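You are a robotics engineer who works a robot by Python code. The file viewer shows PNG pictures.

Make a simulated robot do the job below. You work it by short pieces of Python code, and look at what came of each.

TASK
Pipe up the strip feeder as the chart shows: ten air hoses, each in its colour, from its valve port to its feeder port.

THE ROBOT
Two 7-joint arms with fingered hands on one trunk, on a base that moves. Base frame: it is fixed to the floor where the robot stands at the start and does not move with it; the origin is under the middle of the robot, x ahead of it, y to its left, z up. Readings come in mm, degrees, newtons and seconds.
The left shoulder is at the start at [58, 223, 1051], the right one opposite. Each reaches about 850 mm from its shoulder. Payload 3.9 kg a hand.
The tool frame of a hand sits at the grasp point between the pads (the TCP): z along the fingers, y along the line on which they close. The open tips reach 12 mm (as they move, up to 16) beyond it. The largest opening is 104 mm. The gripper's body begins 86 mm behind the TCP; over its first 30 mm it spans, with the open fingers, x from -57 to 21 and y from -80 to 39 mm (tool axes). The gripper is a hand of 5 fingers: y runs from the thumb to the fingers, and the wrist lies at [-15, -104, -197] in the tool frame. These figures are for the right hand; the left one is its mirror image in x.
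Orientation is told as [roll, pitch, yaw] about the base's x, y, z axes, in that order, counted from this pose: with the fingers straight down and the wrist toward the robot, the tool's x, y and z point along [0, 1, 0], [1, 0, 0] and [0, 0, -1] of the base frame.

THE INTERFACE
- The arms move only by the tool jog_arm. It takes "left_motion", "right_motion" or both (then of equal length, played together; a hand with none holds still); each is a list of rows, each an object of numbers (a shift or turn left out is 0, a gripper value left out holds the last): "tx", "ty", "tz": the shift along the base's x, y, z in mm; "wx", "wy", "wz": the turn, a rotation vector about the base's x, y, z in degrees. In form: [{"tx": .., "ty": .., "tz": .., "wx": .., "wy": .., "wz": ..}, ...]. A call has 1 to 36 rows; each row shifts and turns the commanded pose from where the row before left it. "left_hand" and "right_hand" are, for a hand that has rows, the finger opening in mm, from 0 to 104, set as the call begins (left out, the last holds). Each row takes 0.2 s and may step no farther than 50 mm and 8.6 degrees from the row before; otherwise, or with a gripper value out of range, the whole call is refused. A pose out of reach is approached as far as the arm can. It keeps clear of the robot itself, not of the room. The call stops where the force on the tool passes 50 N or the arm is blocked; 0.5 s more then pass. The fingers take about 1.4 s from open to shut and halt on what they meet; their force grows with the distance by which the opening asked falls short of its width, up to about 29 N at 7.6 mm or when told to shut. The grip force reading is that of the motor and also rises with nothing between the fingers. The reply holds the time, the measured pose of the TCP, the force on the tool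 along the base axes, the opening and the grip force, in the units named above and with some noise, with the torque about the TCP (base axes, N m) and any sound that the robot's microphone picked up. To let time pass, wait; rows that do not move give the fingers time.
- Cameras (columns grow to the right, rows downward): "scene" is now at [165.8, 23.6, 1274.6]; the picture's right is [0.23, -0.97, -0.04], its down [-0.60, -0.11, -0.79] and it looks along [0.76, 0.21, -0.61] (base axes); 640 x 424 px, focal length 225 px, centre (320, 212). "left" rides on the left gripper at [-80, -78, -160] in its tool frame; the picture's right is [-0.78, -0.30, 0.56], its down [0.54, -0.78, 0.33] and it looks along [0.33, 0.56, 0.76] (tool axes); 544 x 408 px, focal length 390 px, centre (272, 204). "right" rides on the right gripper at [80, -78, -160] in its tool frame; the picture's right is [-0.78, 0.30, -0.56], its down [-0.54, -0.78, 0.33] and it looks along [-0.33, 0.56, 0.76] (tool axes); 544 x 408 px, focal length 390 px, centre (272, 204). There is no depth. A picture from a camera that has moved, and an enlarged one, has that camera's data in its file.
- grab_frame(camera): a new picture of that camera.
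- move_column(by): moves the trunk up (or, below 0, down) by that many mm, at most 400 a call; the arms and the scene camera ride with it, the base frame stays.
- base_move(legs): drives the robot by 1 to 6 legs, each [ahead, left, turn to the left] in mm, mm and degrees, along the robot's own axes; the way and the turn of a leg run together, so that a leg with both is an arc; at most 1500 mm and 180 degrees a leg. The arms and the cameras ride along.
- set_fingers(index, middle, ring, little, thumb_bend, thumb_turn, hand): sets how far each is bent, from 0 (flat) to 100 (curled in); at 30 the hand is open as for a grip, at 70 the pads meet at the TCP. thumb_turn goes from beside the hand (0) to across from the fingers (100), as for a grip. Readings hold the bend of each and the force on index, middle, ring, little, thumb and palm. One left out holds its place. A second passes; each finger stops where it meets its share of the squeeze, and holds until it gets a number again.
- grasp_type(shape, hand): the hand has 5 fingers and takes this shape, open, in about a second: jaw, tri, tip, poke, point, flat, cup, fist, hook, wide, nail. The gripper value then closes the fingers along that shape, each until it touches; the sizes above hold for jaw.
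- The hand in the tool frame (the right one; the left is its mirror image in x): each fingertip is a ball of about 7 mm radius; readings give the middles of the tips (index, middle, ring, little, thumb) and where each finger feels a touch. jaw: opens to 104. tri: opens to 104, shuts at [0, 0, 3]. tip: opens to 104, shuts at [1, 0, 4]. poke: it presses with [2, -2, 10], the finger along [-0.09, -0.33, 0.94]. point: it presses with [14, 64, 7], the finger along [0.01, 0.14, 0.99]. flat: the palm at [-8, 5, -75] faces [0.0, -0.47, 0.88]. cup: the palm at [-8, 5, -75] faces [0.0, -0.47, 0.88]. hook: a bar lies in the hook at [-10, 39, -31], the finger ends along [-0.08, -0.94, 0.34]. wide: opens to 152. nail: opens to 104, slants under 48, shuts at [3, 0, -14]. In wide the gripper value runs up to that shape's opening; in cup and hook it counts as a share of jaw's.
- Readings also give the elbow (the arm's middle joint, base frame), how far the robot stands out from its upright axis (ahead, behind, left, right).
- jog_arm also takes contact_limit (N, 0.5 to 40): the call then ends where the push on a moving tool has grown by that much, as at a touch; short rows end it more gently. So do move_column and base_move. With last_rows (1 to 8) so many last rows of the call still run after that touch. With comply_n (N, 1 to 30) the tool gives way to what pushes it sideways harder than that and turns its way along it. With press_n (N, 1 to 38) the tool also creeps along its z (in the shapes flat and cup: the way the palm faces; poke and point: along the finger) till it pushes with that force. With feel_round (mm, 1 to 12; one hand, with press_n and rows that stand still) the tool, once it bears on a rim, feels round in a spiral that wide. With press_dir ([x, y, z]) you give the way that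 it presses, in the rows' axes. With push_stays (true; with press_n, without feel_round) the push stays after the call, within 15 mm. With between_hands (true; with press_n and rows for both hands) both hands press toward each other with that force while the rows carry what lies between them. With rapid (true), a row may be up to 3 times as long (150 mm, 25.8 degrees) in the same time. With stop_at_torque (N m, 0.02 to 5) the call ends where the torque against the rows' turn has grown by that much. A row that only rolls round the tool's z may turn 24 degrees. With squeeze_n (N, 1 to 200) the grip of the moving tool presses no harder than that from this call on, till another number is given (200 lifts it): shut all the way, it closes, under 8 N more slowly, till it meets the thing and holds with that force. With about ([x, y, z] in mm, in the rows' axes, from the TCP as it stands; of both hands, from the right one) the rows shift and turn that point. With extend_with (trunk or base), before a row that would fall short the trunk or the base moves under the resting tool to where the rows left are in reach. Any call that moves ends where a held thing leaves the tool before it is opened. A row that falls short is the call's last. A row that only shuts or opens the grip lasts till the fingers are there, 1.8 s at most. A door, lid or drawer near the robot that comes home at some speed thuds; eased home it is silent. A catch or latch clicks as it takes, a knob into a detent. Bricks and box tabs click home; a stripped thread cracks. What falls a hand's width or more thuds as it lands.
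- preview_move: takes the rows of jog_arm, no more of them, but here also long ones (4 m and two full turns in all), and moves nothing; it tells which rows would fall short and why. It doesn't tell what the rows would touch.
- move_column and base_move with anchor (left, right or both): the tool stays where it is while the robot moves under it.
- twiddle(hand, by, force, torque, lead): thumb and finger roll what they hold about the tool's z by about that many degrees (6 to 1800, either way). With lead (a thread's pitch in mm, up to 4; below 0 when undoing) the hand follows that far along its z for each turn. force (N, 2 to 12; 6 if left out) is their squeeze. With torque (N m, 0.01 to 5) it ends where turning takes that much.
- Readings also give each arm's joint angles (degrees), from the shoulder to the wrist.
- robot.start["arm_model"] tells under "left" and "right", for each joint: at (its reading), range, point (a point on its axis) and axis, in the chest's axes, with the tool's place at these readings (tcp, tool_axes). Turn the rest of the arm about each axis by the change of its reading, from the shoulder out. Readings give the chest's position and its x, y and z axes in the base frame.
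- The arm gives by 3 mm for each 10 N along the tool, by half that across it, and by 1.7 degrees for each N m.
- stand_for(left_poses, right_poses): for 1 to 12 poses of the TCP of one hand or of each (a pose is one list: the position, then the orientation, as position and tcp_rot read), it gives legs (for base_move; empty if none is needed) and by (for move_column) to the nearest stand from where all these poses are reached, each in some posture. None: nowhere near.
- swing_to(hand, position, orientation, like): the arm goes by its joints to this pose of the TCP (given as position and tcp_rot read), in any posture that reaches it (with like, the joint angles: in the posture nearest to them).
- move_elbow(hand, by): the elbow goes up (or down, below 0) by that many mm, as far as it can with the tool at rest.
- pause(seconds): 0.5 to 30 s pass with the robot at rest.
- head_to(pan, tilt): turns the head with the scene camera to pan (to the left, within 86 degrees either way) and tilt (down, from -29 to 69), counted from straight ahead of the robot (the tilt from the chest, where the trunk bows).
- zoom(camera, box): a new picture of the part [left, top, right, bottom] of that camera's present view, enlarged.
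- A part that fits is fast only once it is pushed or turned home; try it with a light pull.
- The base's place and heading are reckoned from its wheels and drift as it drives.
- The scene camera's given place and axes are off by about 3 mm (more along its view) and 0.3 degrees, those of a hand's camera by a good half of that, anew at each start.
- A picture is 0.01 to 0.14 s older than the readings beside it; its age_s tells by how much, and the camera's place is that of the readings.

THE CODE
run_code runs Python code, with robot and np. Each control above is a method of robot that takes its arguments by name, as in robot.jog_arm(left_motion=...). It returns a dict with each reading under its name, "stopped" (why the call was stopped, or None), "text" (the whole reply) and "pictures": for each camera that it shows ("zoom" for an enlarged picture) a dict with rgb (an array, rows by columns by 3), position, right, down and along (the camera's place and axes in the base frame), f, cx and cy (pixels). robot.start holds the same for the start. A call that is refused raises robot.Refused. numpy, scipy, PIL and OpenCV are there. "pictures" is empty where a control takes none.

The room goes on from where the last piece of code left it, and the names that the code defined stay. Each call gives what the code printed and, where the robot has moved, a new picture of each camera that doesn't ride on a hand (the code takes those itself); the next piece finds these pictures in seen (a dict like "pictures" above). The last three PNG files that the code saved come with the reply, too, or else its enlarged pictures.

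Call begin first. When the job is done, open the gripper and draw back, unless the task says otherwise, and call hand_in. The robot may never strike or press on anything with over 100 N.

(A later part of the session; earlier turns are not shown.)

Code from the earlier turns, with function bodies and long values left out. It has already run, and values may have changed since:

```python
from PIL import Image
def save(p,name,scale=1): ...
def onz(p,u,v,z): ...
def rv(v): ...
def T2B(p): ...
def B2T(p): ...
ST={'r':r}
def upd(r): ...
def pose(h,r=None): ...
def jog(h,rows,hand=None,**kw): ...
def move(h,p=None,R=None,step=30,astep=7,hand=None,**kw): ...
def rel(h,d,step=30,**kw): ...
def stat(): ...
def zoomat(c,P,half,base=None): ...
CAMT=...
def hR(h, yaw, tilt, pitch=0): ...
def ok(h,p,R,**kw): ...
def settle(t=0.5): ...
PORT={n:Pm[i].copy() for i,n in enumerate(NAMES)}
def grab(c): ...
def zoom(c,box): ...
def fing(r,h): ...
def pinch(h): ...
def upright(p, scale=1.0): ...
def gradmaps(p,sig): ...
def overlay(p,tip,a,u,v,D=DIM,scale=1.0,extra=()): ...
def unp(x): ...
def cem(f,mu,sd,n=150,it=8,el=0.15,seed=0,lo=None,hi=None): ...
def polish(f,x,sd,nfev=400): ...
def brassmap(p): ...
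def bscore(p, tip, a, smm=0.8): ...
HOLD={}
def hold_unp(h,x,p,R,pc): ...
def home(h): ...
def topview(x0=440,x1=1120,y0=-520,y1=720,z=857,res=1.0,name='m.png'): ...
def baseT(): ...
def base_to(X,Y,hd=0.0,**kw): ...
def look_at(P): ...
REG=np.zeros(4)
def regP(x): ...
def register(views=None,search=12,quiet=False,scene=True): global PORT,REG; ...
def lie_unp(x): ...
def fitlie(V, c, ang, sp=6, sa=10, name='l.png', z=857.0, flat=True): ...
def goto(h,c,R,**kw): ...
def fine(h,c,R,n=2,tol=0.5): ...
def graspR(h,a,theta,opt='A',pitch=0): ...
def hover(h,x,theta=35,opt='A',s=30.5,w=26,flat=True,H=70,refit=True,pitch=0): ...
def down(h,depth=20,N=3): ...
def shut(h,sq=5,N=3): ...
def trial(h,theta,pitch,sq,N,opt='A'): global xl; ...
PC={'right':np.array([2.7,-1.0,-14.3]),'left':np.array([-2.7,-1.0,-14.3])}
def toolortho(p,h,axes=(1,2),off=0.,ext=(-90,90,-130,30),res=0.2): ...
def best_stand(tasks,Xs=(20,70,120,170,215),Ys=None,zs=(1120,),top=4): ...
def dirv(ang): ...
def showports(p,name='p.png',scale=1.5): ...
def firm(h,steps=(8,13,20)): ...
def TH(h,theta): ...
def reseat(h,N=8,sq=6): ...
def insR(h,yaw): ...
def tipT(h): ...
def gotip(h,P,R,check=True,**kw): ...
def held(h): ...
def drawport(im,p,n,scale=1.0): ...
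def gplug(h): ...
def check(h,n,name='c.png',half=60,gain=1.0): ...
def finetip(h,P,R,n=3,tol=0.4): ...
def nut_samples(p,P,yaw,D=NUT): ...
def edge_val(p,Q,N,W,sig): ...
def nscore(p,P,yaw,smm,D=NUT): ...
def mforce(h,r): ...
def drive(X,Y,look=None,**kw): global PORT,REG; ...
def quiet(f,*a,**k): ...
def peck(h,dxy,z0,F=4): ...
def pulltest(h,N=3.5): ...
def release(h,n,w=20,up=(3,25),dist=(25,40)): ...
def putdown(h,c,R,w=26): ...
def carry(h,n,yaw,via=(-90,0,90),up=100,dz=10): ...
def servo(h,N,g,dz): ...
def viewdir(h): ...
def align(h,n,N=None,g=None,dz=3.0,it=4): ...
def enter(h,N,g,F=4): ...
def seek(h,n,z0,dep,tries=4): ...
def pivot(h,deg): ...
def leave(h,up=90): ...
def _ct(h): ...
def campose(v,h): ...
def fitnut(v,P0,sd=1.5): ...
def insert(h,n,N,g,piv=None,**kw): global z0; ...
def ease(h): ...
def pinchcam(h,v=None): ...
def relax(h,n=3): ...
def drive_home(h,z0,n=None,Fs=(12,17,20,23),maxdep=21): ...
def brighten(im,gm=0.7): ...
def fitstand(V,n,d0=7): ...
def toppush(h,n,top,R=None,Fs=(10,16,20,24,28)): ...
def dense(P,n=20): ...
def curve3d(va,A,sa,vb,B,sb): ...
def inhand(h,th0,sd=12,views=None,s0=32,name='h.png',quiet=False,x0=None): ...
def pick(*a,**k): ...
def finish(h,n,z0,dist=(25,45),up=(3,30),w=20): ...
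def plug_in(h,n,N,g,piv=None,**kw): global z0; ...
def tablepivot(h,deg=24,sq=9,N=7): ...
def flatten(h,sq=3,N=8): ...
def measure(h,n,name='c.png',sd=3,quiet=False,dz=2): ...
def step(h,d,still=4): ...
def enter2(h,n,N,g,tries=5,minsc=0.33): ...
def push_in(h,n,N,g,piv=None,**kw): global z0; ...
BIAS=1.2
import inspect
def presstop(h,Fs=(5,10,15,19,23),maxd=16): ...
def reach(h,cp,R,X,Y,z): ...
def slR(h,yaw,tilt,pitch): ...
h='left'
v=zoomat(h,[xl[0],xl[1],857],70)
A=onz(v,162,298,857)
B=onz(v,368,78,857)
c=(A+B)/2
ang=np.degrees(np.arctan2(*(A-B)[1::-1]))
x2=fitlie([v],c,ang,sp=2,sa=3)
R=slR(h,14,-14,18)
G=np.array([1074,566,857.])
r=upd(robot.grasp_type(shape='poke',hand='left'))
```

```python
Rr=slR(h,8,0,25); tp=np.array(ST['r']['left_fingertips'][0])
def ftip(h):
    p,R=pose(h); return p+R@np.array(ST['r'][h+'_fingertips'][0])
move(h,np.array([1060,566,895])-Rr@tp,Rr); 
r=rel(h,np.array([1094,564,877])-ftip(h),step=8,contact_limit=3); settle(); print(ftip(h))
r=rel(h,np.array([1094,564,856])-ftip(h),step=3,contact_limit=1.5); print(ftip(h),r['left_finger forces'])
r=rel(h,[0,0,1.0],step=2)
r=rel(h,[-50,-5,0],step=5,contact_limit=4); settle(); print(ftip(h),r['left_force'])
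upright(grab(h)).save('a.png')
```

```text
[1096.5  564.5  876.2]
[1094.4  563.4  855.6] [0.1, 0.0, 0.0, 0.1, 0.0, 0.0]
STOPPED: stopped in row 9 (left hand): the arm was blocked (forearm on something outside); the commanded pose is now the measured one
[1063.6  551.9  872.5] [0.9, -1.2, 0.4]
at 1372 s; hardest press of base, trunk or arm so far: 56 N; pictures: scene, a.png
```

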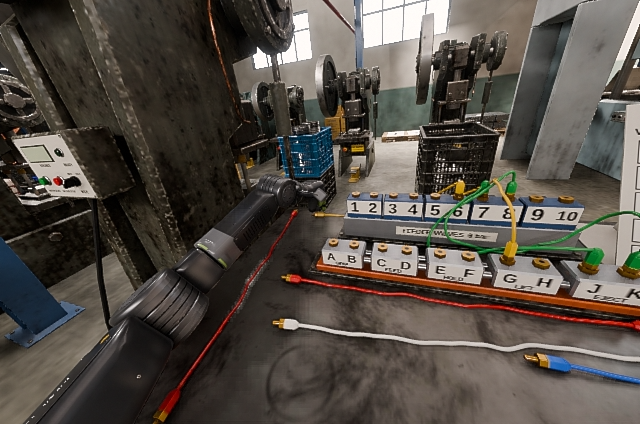

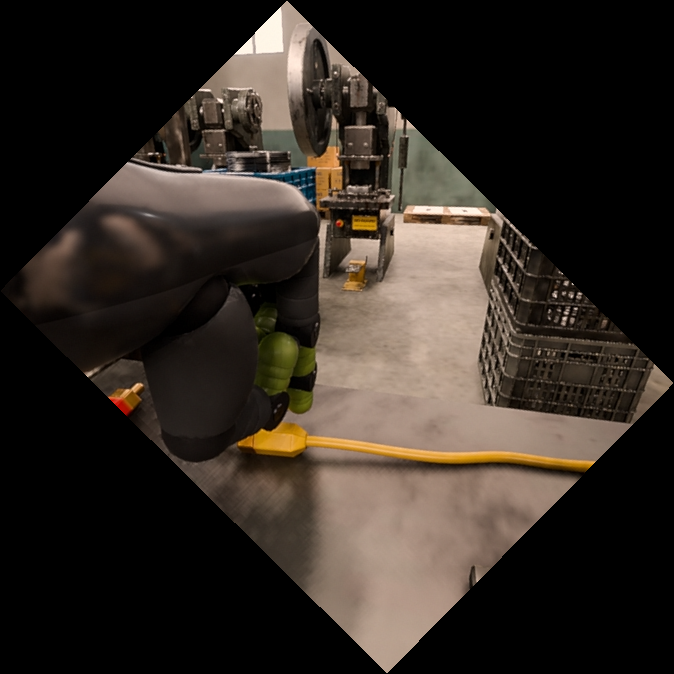

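```python
stat()
r=upd(robot.move_elbow(hand='left',by=70)); print(r['stopped']); stat(); print(ftip(h))
x2=fitlie([zoomat(h,[1045,565,857],90)],[1045,565],95,sp=10)
```

```text
left [1062.6  554.2  875.1] y [ 89. -14.  44.] z [ 44.  -7. -90.] w 0.0 F 0.0 q [102.  28. -57.  49.  57. -45.   9.] el [598. 655. 926.]
right [ 596.7  -72.7 1036.2] y [99. 17.  0.] z [ -4.  26. -97.] w 21.5 F 0.2 q [ 100.   73.  -15.  106.  104. -114.   34.] el [ 401. -241.  952.]
base [201.1 289.8] -0.2 chest [266.5 294.1 959.5] out [891.0, 448.0, 435.0, 608.0] t 1372.3
None
left [1063.9  554.7  874.4] y [ 89. -14.  44.] z [ 44.  -7. -90.] w 0.0 F 0.1 q [ 118.   31. -100.   48.   84.  -30.   17.] el [590. 670. 994.]
right [ 597.1  -73.9 1037.5] y [99. 17.  0.] z [ -4.  26. -97.] w 21.5 F 0.0 q [ 100.   73.  -15.  106.  104. -114.   34.] el [ 401. -241.  952.]
base [201.1 289.9] -0.2 chest [266.2 294.2 959.6] out [891.0, 448.0, 439.0, 608.0] t 1374.0
[1064.9  552.4  871.8]
lying [1051.6  555.4  107.9  856.9   -0.1   -0.2] score 0.19
at 1374 s; hardest press of base, trunk or arm so far: 56 N; pictures: scene, l.png
```

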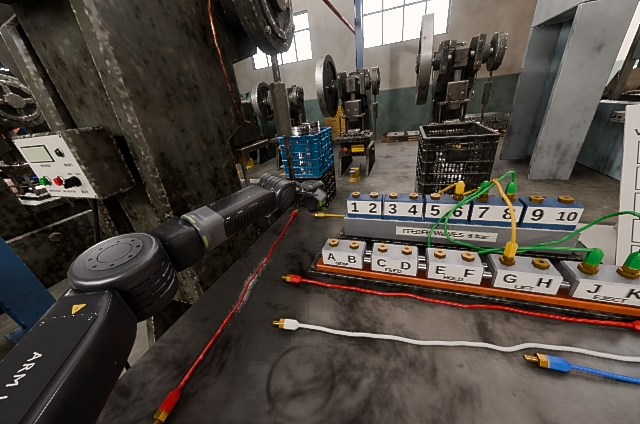

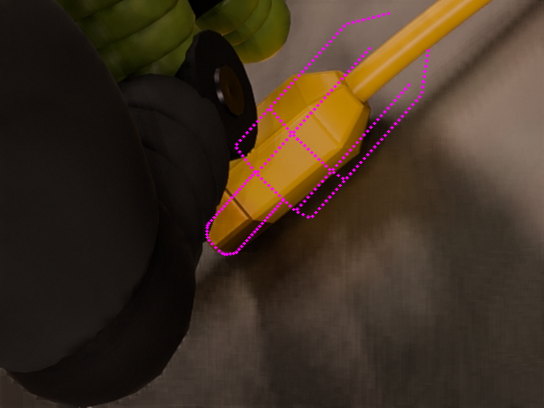

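```python
def elbow(h): return B2T(np.array(ST['r'][h+'_elbow']))
def keepup(h,zmin=975):
    if elbow(h)[2]<zmin: upd(robot.move_elbow(hand=h,by=float(zmin+35-elbow(h)[2])))
v=zoomat(h,[1045,565,857],90); B=onz(v,352,88,857); A=onz(v,225,235,857); print(A,B, elbow(h))
Rr=slR(h,8,0,22)
tgt=np.array([max(B[0],A[0])+22,B[1]+12,857.])
move(h,tgt+[0,0,18]-Rr@tp,Rr); print(elbow(h)); keepup(h)
r=rel(h,tgt-ftip(h),step=3,contact_limit=1.5); print(ftip(h),elbow(h))
for k in range(4):
    keepup(h)
    d=np.array([-16,-2-1.5*k,857-ftip(h)[2]])
    r=rel(h,d,step=4,contact_limit=4); print(ftip(h).round(),elbow(h).round(),r['left_force'])
    if r['stopped']: break
settle(); upright(grab(h)).save('a.png')
```

```text
[1045.3  574.3  857. ] [1055.6  546.1  857. ] [589.5 669.7 994.2]
[606.7 630.7 993.8]
[1077.7  556.   858. ] [605.5 632.6 982.7]
[1065.  554.  855.] [596. 660. 992.] [-0.5, 0.1, 1.5]
[1047.  551.  859.] [ 583.  677. 1000.] [-0.7, -0.3, -0.6]
[1030.  545.  857.] [ 573.  692. 1005.] [0.9, -0.2, 0.2]
[1014.  541.  856.] [ 565.  703. 1009.] [-0.3, 0.7, 2.0]
at 1384 s; hardest press of base, trunk or arm so far: 56 N; pictures: scene, a.png
```

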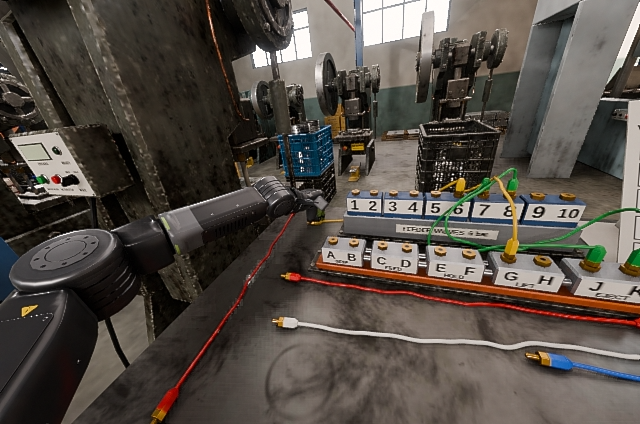

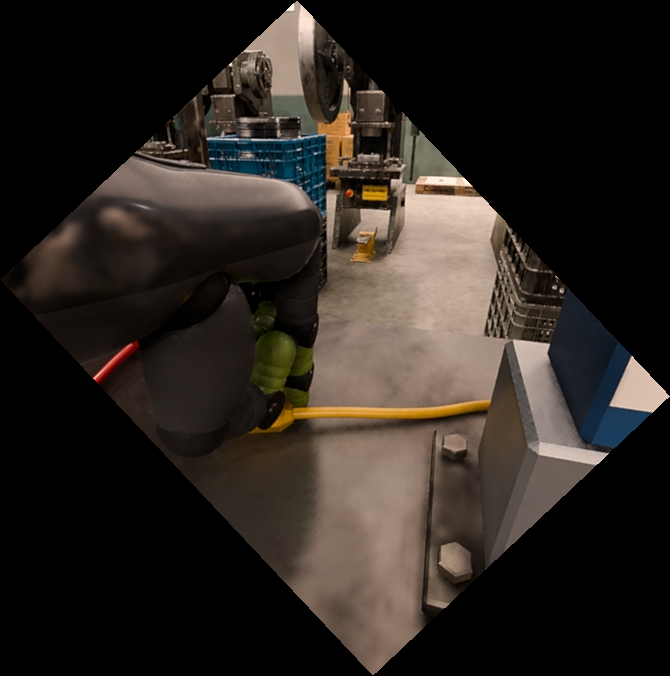

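```python
for k in range(2):
    keepup(h)
    r=rel(h,[-16,-3,857.5-ftip(h)[2]],step=4,contact_limit=4); print(ftip(h).round(),elbow(h).round(),r['left_force'])
    if r['stopped']: break
r=rel(h,[4,0,45],step=10); keepup(h)
r=upd(robot.grasp_type(shape='nail',hand='left')); r=jog(h,[{}]*6,hand=25)
r=rel(h,[-10,25,15],step=10); settle()
upright(grab(h)).save('a.png'); v=zoomat(h,[965,550,857],110); save(v,'b.png'); stat()
```

```text
[998. 537. 858.] [ 558.  714. 1015.] [0.9, 0.0, -0.2]
[983. 534. 859.] [ 547.  726. 1014.] [0.6, -0.9, 0.0]
left [974.5 561.5 920.1] y [ 92. -13.  37.] z [ 37.  -5. -93.] w 25.0 F 0.0 q [ 131.   44. -105.   76.   76.  -42.   34.] el [ 534.  731. 1036.]
right [ 597.5  -73.7 1037.3] y [99. 17.  0.] z [ -4.  26. -97.] w 21.5 F 0.0 q [ 101.   73.  -16.  106.  104. -114.   34.] el [ 401. -239.  949.]
base [201.1 289.8] -0.2 chest [267.8 294.3 958.8] out [815.0, 449.0, 510.0, 607.0] t 1395.5
at 1395 s; hardest press of base, trunk or arm so far: 56 N; pictures: scene, a.png, b.png
```

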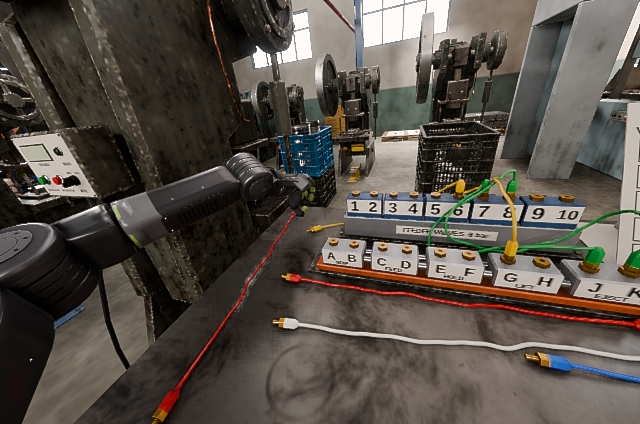

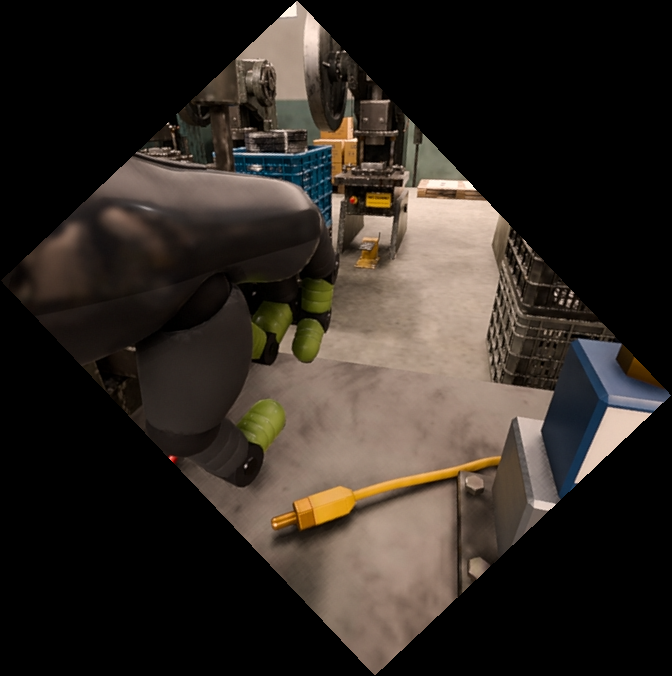

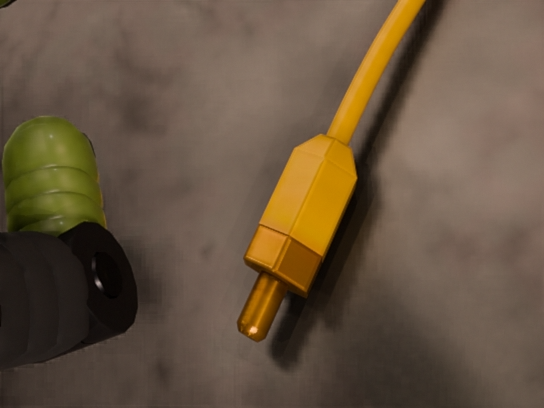

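```python
A=onz(v,250,335,857); B=onz(v,338,140,857); c=(A+B)/2; ang=np.degrees(np.arctan2(*(A-B)[1::-1]))
x2=fitlie([v],c,ang,sp=2,sa=3)
g=lie_unp(x2); G=g[0]-29*g[1]; R=graspR(h,-g[1],14)
print(G,ok(h,G-R@PC[h],R),(G+R@(CAMT[h]['p']-PC[h])).round())
goto(h,G+[0,10,70],R,step=15,astep=4); print(elbow(h)); keepup(h)
goto(h,G+[0,0,20],R,step=10,contact_limit=4); settle(); print(elbow(h)); keepup(h)
r=rel(h,G+[0,0,14]-pinchcam(h),step=4,contact_limit=3)
r=quiet(down,h,depth=22,N=4); fing(r,h)
r=quiet(shut,h,5,4); r=jog(h,[{}]*5,hand=0,squeeze_n=8,press_n=4,press_dir=[0,0,-1])
r=rel(h,[0,0,24],step=8); print(held(h)); firm(h,(12,20)); stat()
upright(grab(h)).save('a.png')
```

```text
lying [960.7 546.7 126.5 857.   -0.4   1.1] score 0.62
[964.8 541.1 857.1] (True, 'every row is in reach') [ 927.  463. 1017.]
[ 569.4  671.1 1059.1]
[ 575.   671.5 1041.7]
w 25.1 F 0.0 ff [0.2, 2.5, 0.0, 0.0, 1.0, 0.1] tcp [965.7 542.1 843.7] f [0.1 0.1 3.7]
   idx [-3.0, 19.8, -14.3] at [981.3 554.3 858.2]
   mid [9.1, -3.6, -46.4] at [951.  556.1 886.6] touch [9.8, 2.7, -23.7] d [  7.8  -0.1 -22.2]
   thb [-2.0, -21.9, -14.7] at [947.2 530.4 858.5] touch [2.1, -22.8, -7.3] d [-2.1  1.2 -8.2]
True
w 8.0 F 8.8 ff [9.0, 0.1, 0.0, 0.0, 8.5, 0.0] tcp [966.5 543.4 865.5] f [-0.7  0.8 -0.2]
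   idx [-3.9, 9.5, -13.1] at [974.6 548.5 879.1] touch [-5.5, 5.5, -14.8] d [-2.5 -3.3  2.1]
   thb [-2.5, -14.6, -15.2] at [954.1 535.7 880.9] touch [-2.9, -8.7, -12.3] d [ 5.4  2.6 -2.7]
left [966.5 543.4 865.5] y [80. 59. -1.] z [ 14. -20. -97.] w 8.0 F 8.8 q [ 128.   32. -107.   65.   76.  -67.   79.] el [ 574.  675. 1040.]
right [ 596.9  -72.4 1037. ] y [99. 17.  0.] z [ -4.  26. -97.] w 21.5 F 0.1 q [  99.   73.  -15.  107.  104. -114.   34.] el [ 399. -241.  954.]
base [201.1 289.8] -0.2 chest [266.6 294.  961.5] out [811.0, 448.0, 453.0, 608.0] t 1413.4
at 1413 s; hardest press of base, trunk or arm so far: 56 N; pictures: scene, l.png, a.png
```

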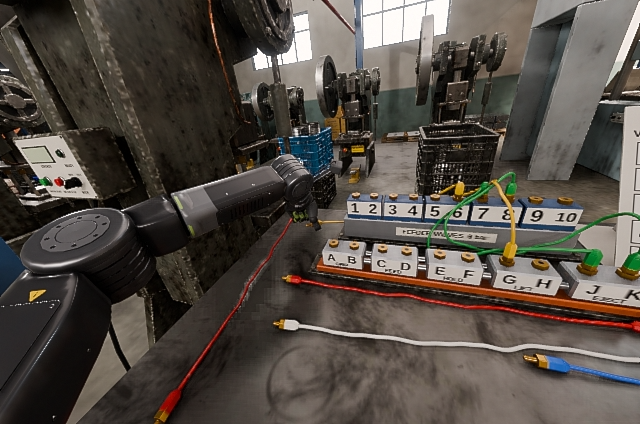

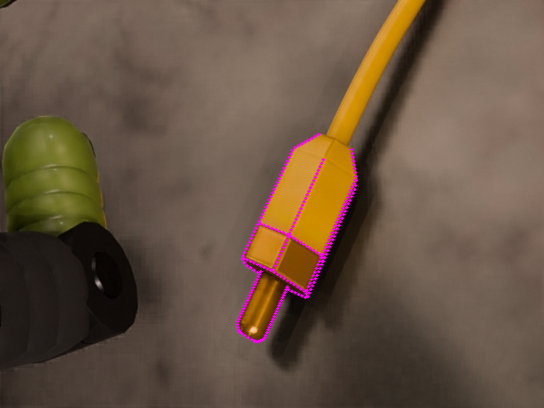

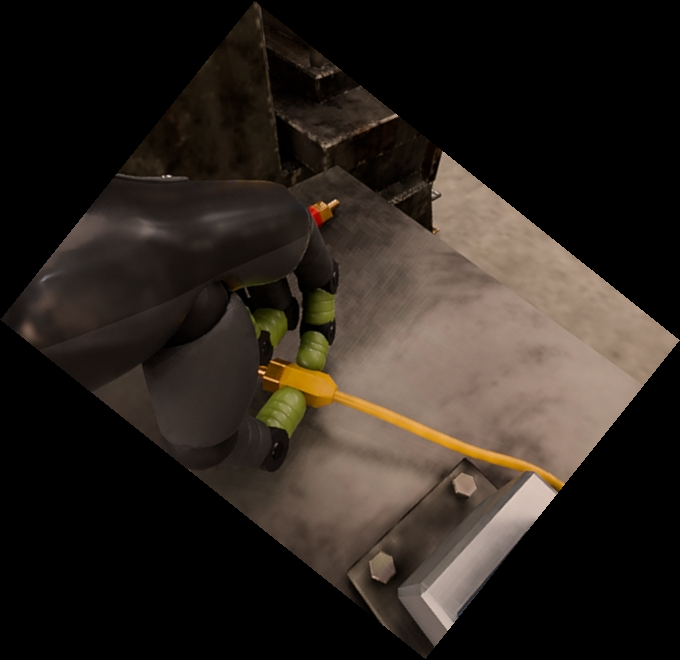

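```python
R=pose(h)[1]
r=goto(h,[890,640,925],R,step=8,contact_limit=4); print(held(h),ST['r']['left_force'],elbow(h))
r=upd(robot.move_column(by=140,anchor='left')); print(r['stopped']); stat()
look_at([850,500,900]); settle()
upright(grab(h)).save('a.png')
```

```text
True [-0.1, 0.4, 0.4] [ 498.6  762.7 1050.5]
None
left [889.5 639.6 908.5] y [80. 59. -0.] z [ 14. -19. -97.] w 7.4 F 9.1 q [ 108.   43. -116.   70.   72.  -51.   79.] el [ 487.  727. 1159.]
right [ 597.2  -70.8 1177.3] y [99. 17.  0.] z [ -4.  26. -97.] w 21.5 F 0.0 q [  83.   67.  -18.  102.   95. -111.   29.] el [ 373. -226. 1100.]
base [201.2 289.8] -0.2 chest [ 200.9  294.8 1114. ] out [733.0, 402.0, 506.0, 595.0] t 1421.7
at 1424 s; hardest press of base, trunk or arm so far: 56 N; pictures: scene, a.png
```

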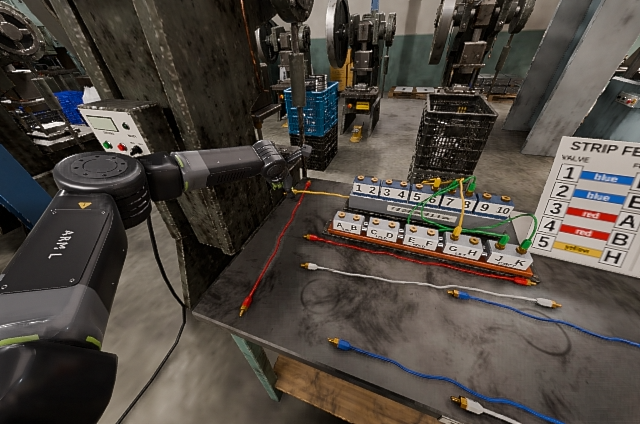

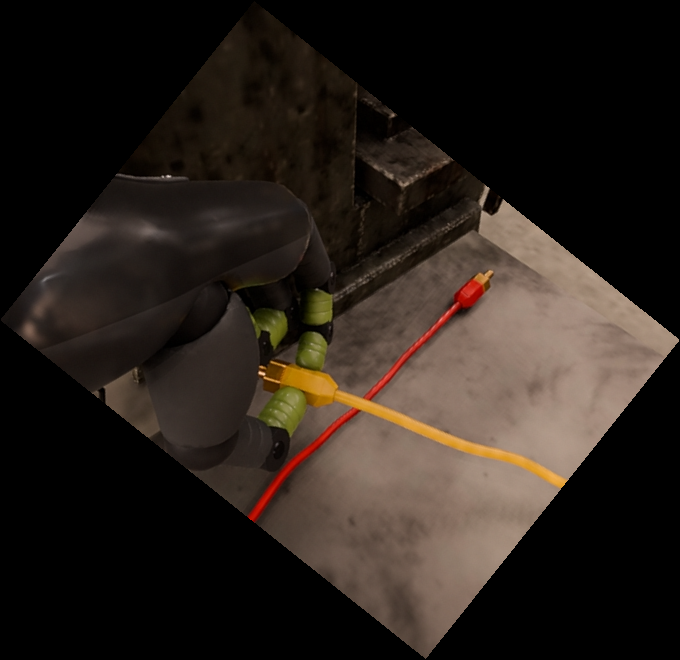

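```python
R=pose(h)[1]
r=goto(h,[740,660,990],R,step=12,contact_limit=3); print(held(h),ST['r']['left_force'],elbow(h))
base_to(110,290); print(held(h),ST['r']['left_force'],pinch(h))
look_at([850,500,900]); settle()
save(zoomat('scene',[900,520,880],330),'a.png')
```

```text
True [-0.6, -0.2, -0.2] [ 367.6  815.7 1172.2]
base [110.8 292.9   0.2]
True [0.1, -0.2, 0.4] [650.5 660.9 989. ]
Traceback (most recent call last):
  File "code152", line 5, in <module>
    save(zoomat('scene',[900,520,880],330),'a.png')
         ~~~~~~^^^^^^^^^^^^^^^^^^^^^^^^^^^
  File "code14", line 5, in zoomat
    return zoom(c,[u-half,v-hh,u+half,v+hh])
  File "code24", line 13, in zoom
    q=corr(toT(robot.zoom(camera=c,box=[float(b) for b in box])['pictures']['zoom']),CE[c]); q['cam']=c; return q
               ~~~~~~~~~~^^^^^^^^^^^^^^^^^^^^^^^^^^^^^^^^^^^^^^
Refused: -20.0 is not a number from 0 to 640
at 1434 s; hardest press of base, trunk or arm so far: 56 N; pictures: scene
```

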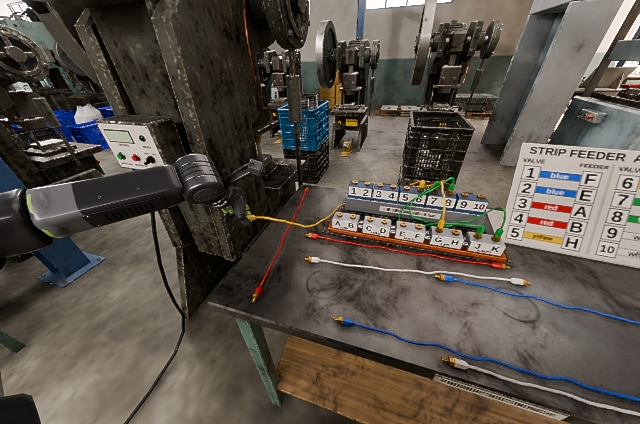

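```python
R=pose(h)[1]
r=goto(h,[590,650,1100],R,step=10,contact_limit=3); print(held(h),ST['r']['left_force'],elbow(h)); settle()
v1=zoomat('scene',[950,520,880],90)
r=goto(h,[620,620,1230],R,step=10,contact_limit=3); print(held(h),ST['r']['left_force'],elbow(h)); settle()
v2=zoomat('scene',[950,520,880],90)
Image.fromarray(np.hstack([v1['rgb'],v2['rgb']])).save('a.png')
```

```text
True [1.0, 0.1, -0.1] [ 245.5  823.2 1191. ]
True [0.9, -0.4, 0.4] [ 288.9  773.  1262.9]
at 1447 s; hardest press of base, trunk or arm so far: 56 N; pictures: scene, a.png
```

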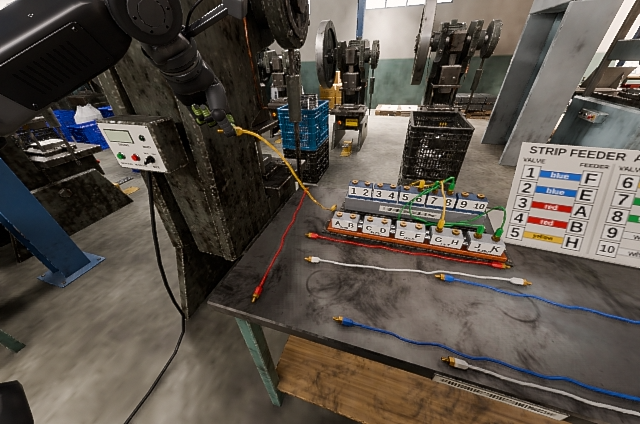

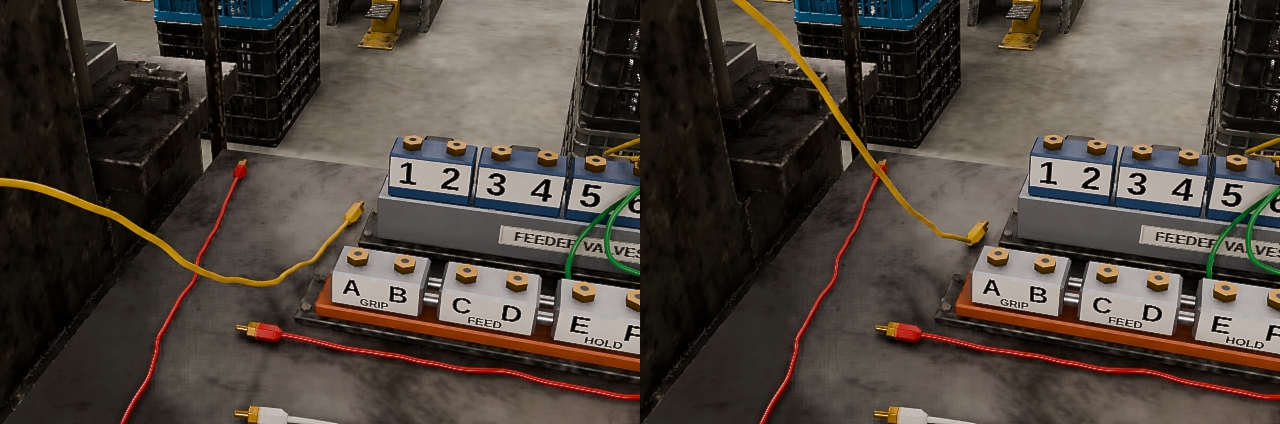

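```python
R=pose(h)[1]
r=goto(h,[690,560,1260],R,step=10,contact_limit=3)
r=upd(robot.move_column(by=160,contact_limit=4)); print(r['stopped'],held(h)); stat(); settle(2)
look_at([750,450,1000]); settle(1)
save(zoom('scene',[160,0,560,400]),'a.png')
```

```text
None True
left [ 689.8  559.6 1405.8] y [80. 59. -0.] z [ 14. -19. -97.] w 6.3 F 20.1 q [ 110.   32.  -58.   67.   56. -108.   62.] el [ 389.  674. 1381.]
right [ 506.2  -73.4 1335.6] y [99. 17.  0.] z [ -4.  26. -97.] w 21.5 F 0.1 q [  77.   63.  -18.   98.   90. -111.   26.] el [ 279. -216. 1261.]
base [110.9 292.9] 0.2 chest [  83.1  294.5 1276.2] out [623.0, 301.0, 457.0, 585.0] t 1462.8
at 1468 s; hardest press of base, trunk or arm so far: 56 N; pictures: scene, a.png
```

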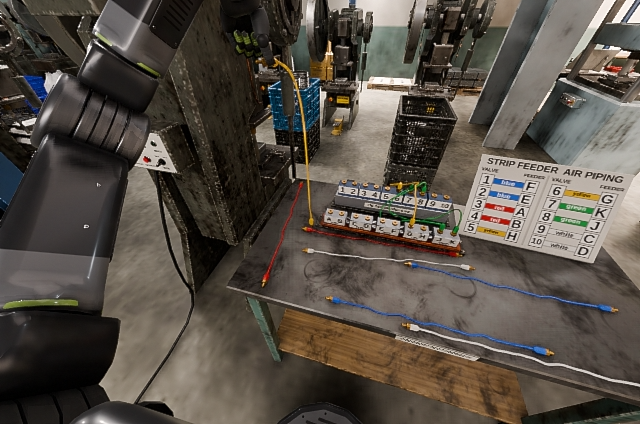

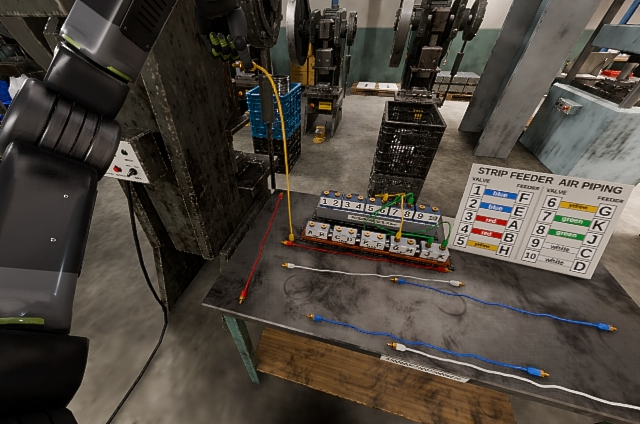

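```python
R=pose(h)[1]
r=goto(h,[670,560,1460],R,step=10); settle(1)
v1=zoomat('scene',[760,510,900],70)
R=graspR(h,dirv(-90),14)
r=goto(h,[605,430,1460],R,step=10,astep=3); settle(1)
base_to(110,0); settle(1); look_at([620,100,950]); settle(1)
print(held(h),pinch(h)); v2=zoomat('scene',[605,60,920],110)
Image.fromarray(np.hstack([v1['rgb'],v2['rgb']])).save('a.png')
```

```text
base [110.2   4.6  -0.1]
True [ 604.1  143.5 1458.9]
at 1484 s; hardest press of base, trunk or arm so far: 56 N; pictures: scene, a.png
```

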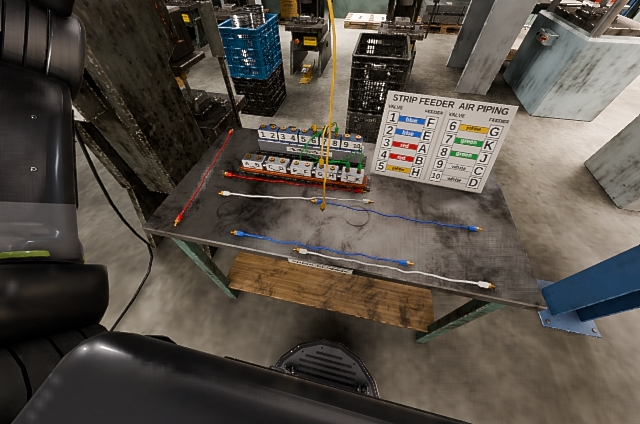

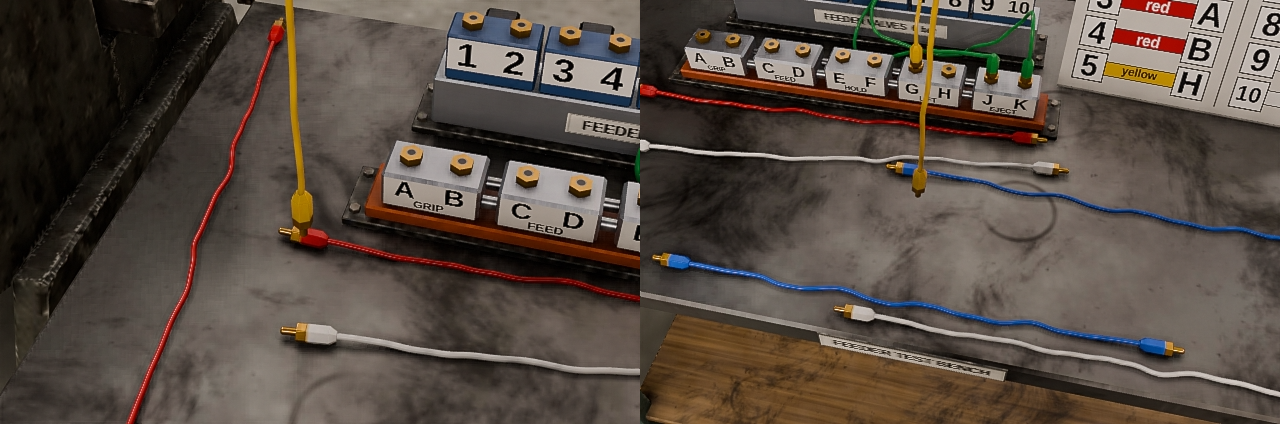

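```python
R=pose(h)[1]
goto(h,[605,-70,1450],R,step=12); settle(1)
goto(h,[605,-40,1390],R,step=8); goto(h,[605,50,1330],R,step=10)
r=upd(robot.move_column(by=-160,anchor='left')); print(r['stopped'],held(h)); stat()
goto(h,[605,230,1170],R,step=12); goto(h,[605,360,1000],R,step=12); goto(h,[605,420,905],R,step=12); print(elbow(h))
putdown(h,[605,430],R); home('left'); look_at([700,150,880]); settle(); register(search=18,quiet=True); register(search=5)
topview(440,1120,-520,720)
```

```text
None True
left [ 606.4   49.5 1315.2] y [100.   0.  -0.] z [  0. -24. -97.] w 7.1 F 9.3 q [ 128.   18.  -64.   70.   84. -103.   60.] el [ 406.  315. 1295.]
right [ 502.8 -359.6 1177.9] y [99. 17.  0.] z [ -4.  26. -97.] w 21.5 F 0.0 q [  80.   64.  -13.  102.   92. -113.   29.] el [ 294. -512. 1094.]
base [110.2   4.7] -0.1 chest [ 107.2    5.6 1118.1] out [550.0, 401.0, 384.0, 592.0] t 1501.9
[ 203.7  552.2 1092.2]
w 7.1 F 11.2 ff [11.9, 0.0, 0.0, 0.0, 12.1, 0.0] tcp [606.8 428.3 847.1] f [-0.4  0.5  0.9]
   idx [-4.1, 10.3, -12.8] at [617.1 427.4 860.5] touch [-3.9, 6.4, -12.2] d [-3.9  0.  -0.6]
   thb [-1.8, -13.8, -15.2] at [593.  430.2 862.3] touch [-3.0, -8.2, -13.5] d [ 5.6 -1.6 -1.4]
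register 18 [-0.93, 15.81, -0.02, 0.62] rms 0.10
at 1526 s; hardest press of base, trunk or arm so far: 56 N; pictures: scene, m.png
```

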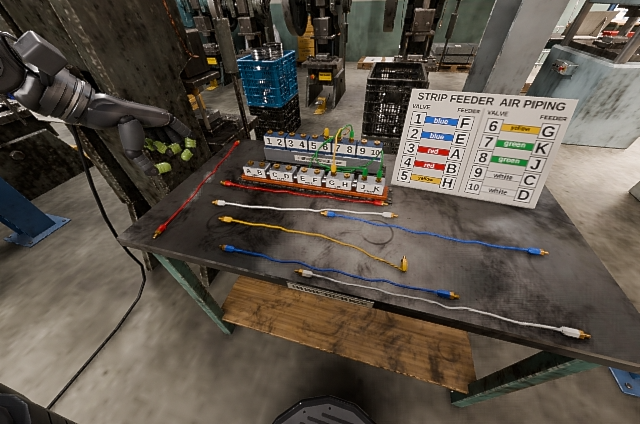

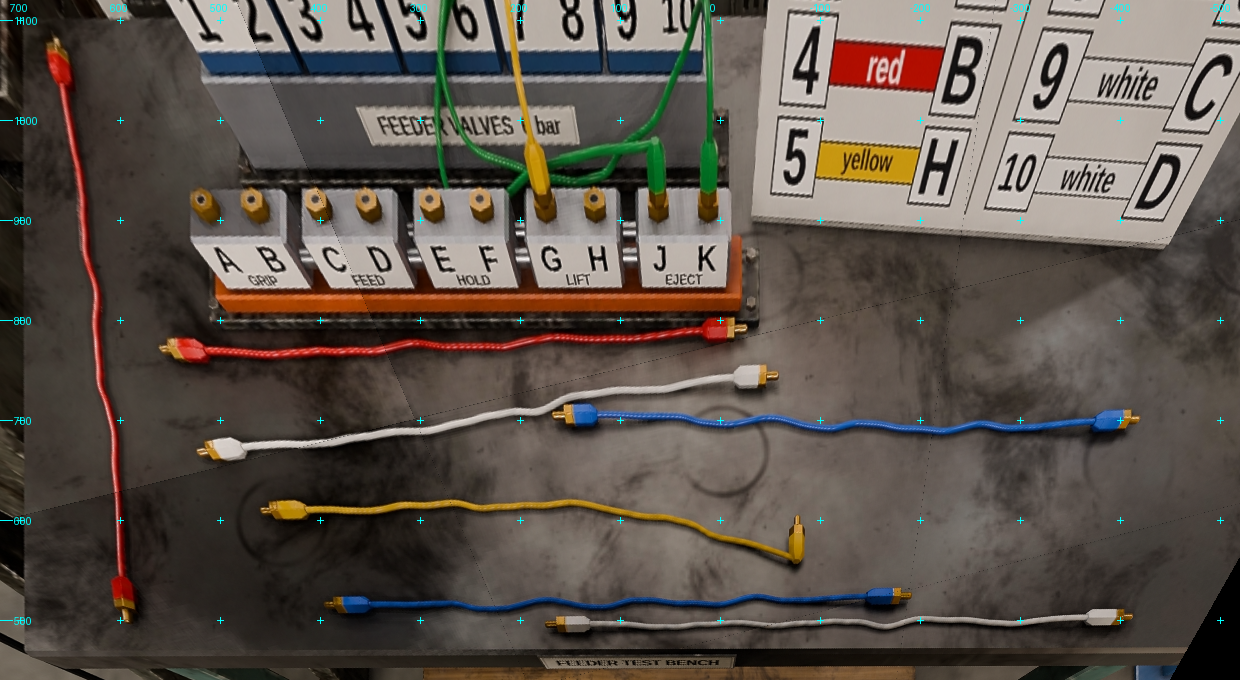

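```python
home('right')
def fakeins(h,yaw,th=18):
    return hR(h,yaw,-(90-th))
best_stand([('right',[610,430,857],graspR('right',dirv(90),21)),('right',[610,500,890],graspR('right',dirv(90),21))],Xs=(20,70,120),Ys=range(300,561,60),top=3)
best_stand([('right',PORT['H']+[0,0,31],fakeins('right',98))],Xs=(20,70,120,170),Ys=range(-100,301,50),top=4)
print(PORT['H'],PORT['G'],PORT['J'])
```

```text
(49, 20, 540, 1120, [50, 49], [[64, 37, -62, 94, 48, -61, 59], [71, 28, -67, 92, 46, -66, 67]])
(43, 20, 480, 1120, [51, 43], [[66, 29, -65, 91, 43, -64, 65], [73, 20, -70, 88, 43, -68, 72]])
(40, 70, 480, 1120, [40, 43], [[63, 33, -66, 104, 40, -67, 73], [72, 24, -72, 100, 40, -72, 80]])
(56, 170, 150, 1120, [56], [[79, 33, -83, 86, 51, -13, -52]])
(53, 170, 200, 1120, [53], [[86, 40, -94, 87, 65, -5, -60]])
(49, 170, 100, 1120, [49], [[77, 26, -80, 83, 41, -17, -45]])
(43, 120, 100, 1120, [43], [[89, 20, -97, 68, 62, -4, -52]])
[834.8 113.8 916.7] [834.7 157.7 916.8] [835.2  57.8 916.7]
at 1527 s; hardest press of base, trunk or arm so far: 56 N; pictures: scene
```

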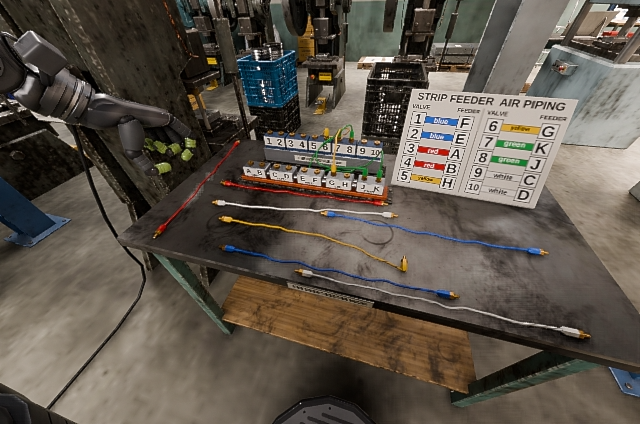

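```python
reg0=REG.copy()
drive(70,420,look=[720,380,880]); d=(REG-reg0)[:2]; print(d)
h='right'
okp=pick(h,[610+d[0],436+d[1]],90,theta=22,s=32); print(okp); stat()
```

```text
base [ 71.6 416.6   0.1]
register 18 [1.8, 9.19, 0.0, 0.73] rms 0.06
[ 2.7 -6.6]
lying [612.2 428.3  92.4 857.    0.1   0.4] score 0.54
lying [610.3 428.8  92.8 857.    0.5   2. ] score 0.61
w 25.6 F 0.0 ff [0.0, 0.0, 0.1, 0.0, 3.6, 0.0] tcp [611.5 423.2 843.8] f [ 0.5 -0.8  2.9]
   idx [1.3, 19.9, -14.1] at [631.6 420.2 857.4]
   thb [1.2, -19.8, -15.7] at [592.  417.3 858.8] touch [-2.3, -23.2, -7.8] d [-3.4 -0.5 -8.6]
w 8.7 F 8.4 ff [8.1, 0.1, 0.0, 0.1, 7.9, 0.0] tcp [612.4 422.  863.5] f [-0.4  0.6  0.4]
   idx [3.1, 11.0, -13.7] at [623.5 420.4 877.3] touch [3.1, 6.2, -12.6] d [-4.8  0.2 -1. ]
   thb [2.8, -14.1, -15.2] at [598.5 418.2 878.7] touch [2.4, -8.8, -12.8] d [ 5.3  0.8 -2.4]
inhand right th,ph,s,n,y,roll [19.9 -0.9 29.   3.8 -1.8 24.1] score 0.59
True
left [ 464.   781.6 1109.5] y [ 99. -17.   0.] z [ -4. -26. -97.] w 26.1 F 0.0 q [ 86.  86. -44. 111. 104. -85.  24.] el [ 146.  962. 1125.]
right [612.4 422.  863.5] y [100.   5.  -0.] z [ -2.  37. -93.] w 8.7 F 9.0 q [ 59.  22. -55. 101.  36. -76.  65.] el [363.  87. 942.]
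base [ 71.6 416.6] 0.1 chest [  68.4  417.6 1116.6] out [596.0, 402.0, 616.0, 403.0] t 1550.6
at 1551 s; hardest press of base, trunk or arm so far: 56 N; pictures: scene, pk.png
```

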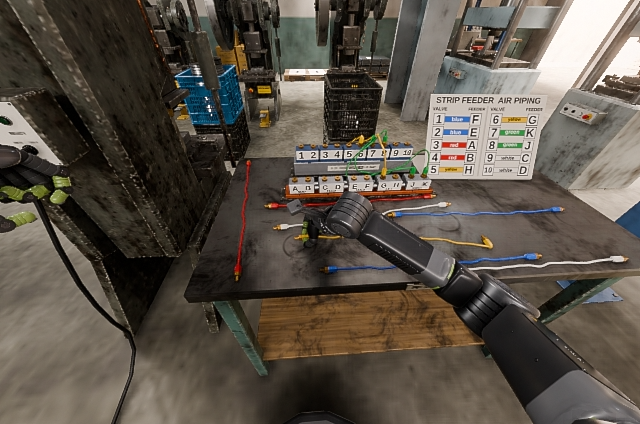

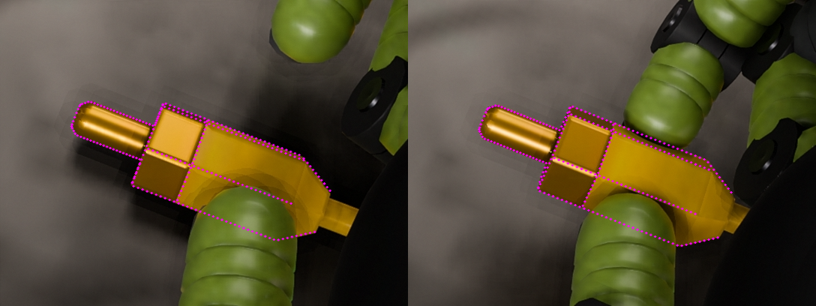

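```python
R=pose(h)[1]; c=pinch(h)
goto(h,c+[10,75,15],R,step=10); goto(h,[630,440,1010],R,step=14); keepup(h,1000); print(elbow(h))
goto(h,[640,400,1030],insR(h,60),step=14,astep=4); print(held(h),elbow(h))
drive(150,170,look=[760,120,900]); stat()
inhand(h,HOLD[h]['x'][0],x0=HOLD[h]['x'],s0=30,sd=6)
```

```text
[ 410.1  127.3 1008.7]
True [ 416.1   88.6 1107.5]
base [145.2 171.1   0. ]
register 15 [0.43, 14.73, -0.02, 0.73] rms 0.08
left [ 541.8  538.2 1110.4] y [ 99. -17.   0.] z [ -4. -26. -97.] w 26.1 F 0.1 q [ 86.  86. -44. 111. 104. -85.  24.] el [ 221.  724. 1124.]
right [ 729.8  150.3 1024.4] y [50. 86.  1.] z [ 81. -47. -34.] w 7.4 F 9.0 q [ 93.  22. -89. 111.  14. -81.  10.] el [ 495. -152. 1103.]
base [145.1 171.3] 0.0 chest [ 146.2  176.3 1119.4] out [591.0, 401.0, 616.0, 382.0] t 1565.0
inhand right th,ph,s,n,y,roll [  7.2   1.3  29.3   5.1  -2.1 -27.8] score 0.53
at 1565 s; hardest press of base, trunk or arm so far: 56 N; pictures: scene, h.png
```

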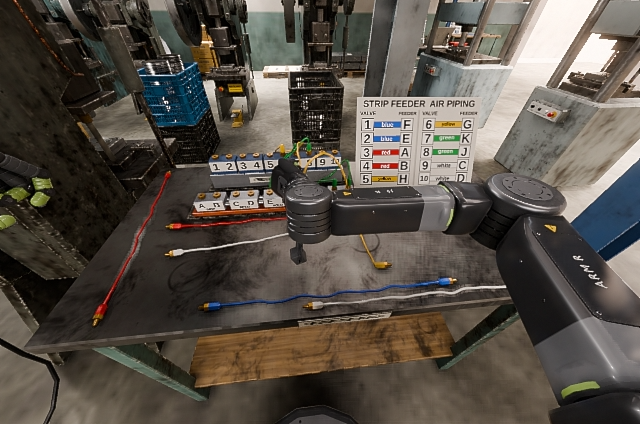

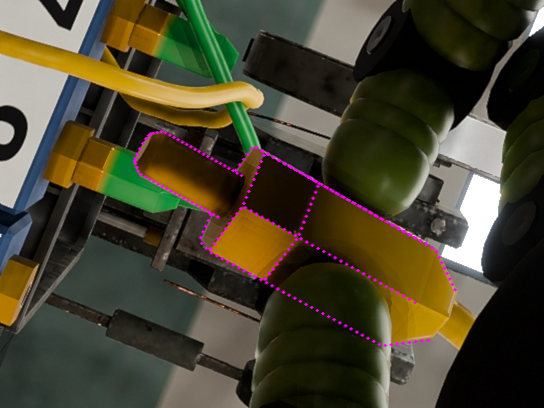

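```python
save(zoomat('scene',[800,60,960],110),'a.png')
```

```text
at 1565 s; hardest press of base, trunk or arm so far: 56 N; pictures: a.png
```

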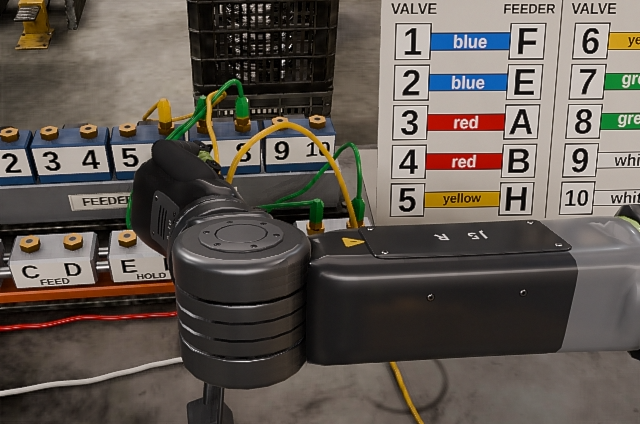

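```python
THMIN=13.
def slant(h):
    th=HOLD[h]['x'][0]; th=th if h=='right' else 180-th
    return max(0.,THMIN-th)
def want_axis(h,R):
    zh=R[:,2].copy(); zh[2]=0; zh/=np.linalg.norm(zh); d=np.radians(slant(h)); return np.array([0,0,-1.])*np.cos(d)-zh*np.sin(d)
def insR(h,yaw):
    a=HOLD[h]['a']; th=max(THMIN,np.degrees(np.arctan2(a[2],abs(a[0])))); R=hR(h,yaw,-(90-th)); ax=np.cross(R@a,want_axis(h,R))
    return rv(np.degrees(ax))@R
def servo(h,N,g,dz):
    w=np.degrees(np.cross(g[1],want_axis(h,pose(h)[1]))); d=N+[0,0,dz]+BIAS*viewdir(h)-g[0]
    if np.linalg.norm(w)<1.5: w=w*0
    n=int(max(1,np.ceil(np.linalg.norm(w)/3),np.ceil(np.linalg.norm(d)/5))); D=T2B(d)/n; W=T2B(w)/n
    ab=T2B(g[0]-pose(h)[0])
    jog(h,[dict(tx=D[0],ty=D[1],tz=D[2],wx=W[0],wy=W[1],wz=W[2])]*n+[{}]*4,about=[float(v) for v in ab]); settle()
def align(h,n,N=None,g=None,dz=3.0,it=4):
    if N is None: N,g=measure(h,n,sd=5)
    for i in range(it):
        if HOLD[h]['score']<0.40 or np.linalg.norm(N-PORT[n])>5: print('DOUBTFUL'); return False,N,g
        servo(h,N,g,dz); N,g=measure(h,n)
        e=g[0]-N-BIAS*viewdir(h)
        if np.hypot(e[0],e[1])<0.8 and np.linalg.norm(g[1]-want_axis(h,pose(h)[1]))*57.3<3.5: return True,N,g
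    return np.hypot(e[0],e[1])<1.3,N,g
R=insR(h,98); gotip(h,PORT['H']+[-70,0,70],R,step=10,astep=3); settle(); print(held(h),elbow(h))
inhand(h,HOLD[h]['x'][0],x0=HOLD[h]['x'],s0=30,sd=6,name=None)
R=insR(h,98); gotip(h,PORT['H']+[-25,0,25],R,step=8,contact_limit=4); settle(); print(held(h),elbow(h))
upright(grab(h)).save('a.png'); save(zoomat('scene',[800,60,960],110),'b.png')
```

```text
True [ 432.8 -261.8 1113.3]
inhand right th,ph,s,n,y,roll [  8.2   1.8  29.3   5.3  -1.9 -27.8] score 0.54
True [ 453.7 -237.  1086.8]
at 1572 s; hardest press of base, trunk or arm so far: 56 N; pictures: scene, a.png, b.png
```

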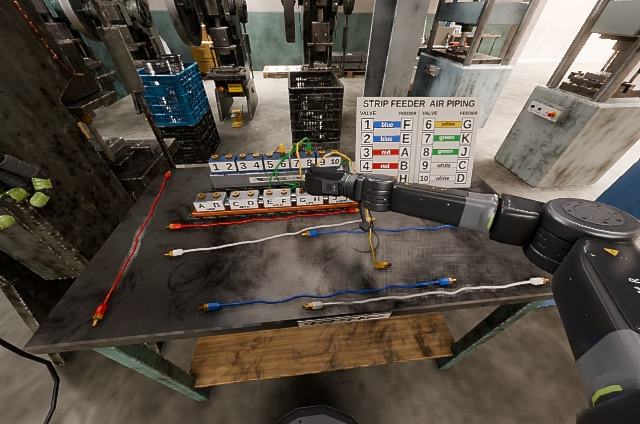

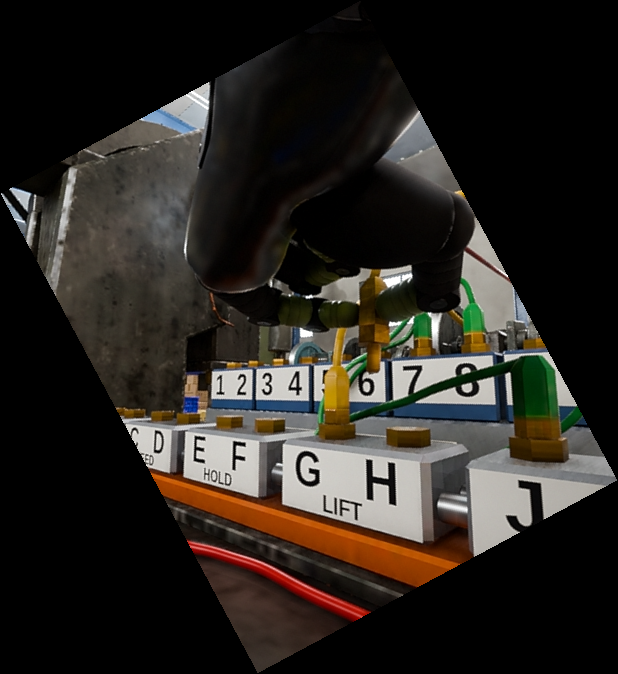

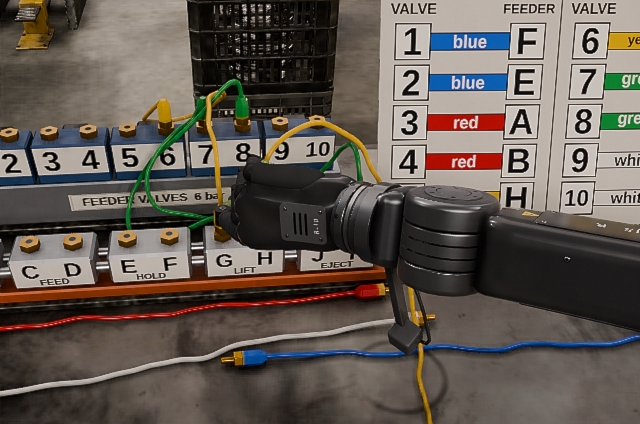

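```python
R=insR(h,98); r=gotip(h,PORT['H']+[0,0,10],R,step=6,check=False,contact_limit=4); settle(1); print(ST['r']['right_force'])
N,g=measure(h,'H',sd=5)
okk,N,g=align(h,'H',N,g); print(okk, mforce(h,ST['r']))
```

```text
[0.4, -0.5, -0.1]
hold [  8.4   1.7  29.2   6.3  -1.4 -27.9] 0.58 | nut [ 1.  -0.9 -1. ] 0.52 | tip [0.2 2.3 8.4] ax [-4.4 -0.6]
hold [  7.8   1.1  29.2   6.2  -1.5 -28.4] 0.57 | nut [ 1.6 -1.6 -0.2] 0.54 | tip [ 1.4 -0.3  3.3] ax [-5.1 -1.1]
hold [  7.9   1.1  29.1   6.3  -1.5 -28.3] 0.56 | nut [ 1.4 -1.3 -0.1] 0.53 | tip [0.5 0.9 3.1] ax [-4.8 -1.3]
True [-0.3 -0.2 -0.1]
at 1579 s; hardest press of base, trunk or arm so far: 56 N; pictures: scene, c.png
```

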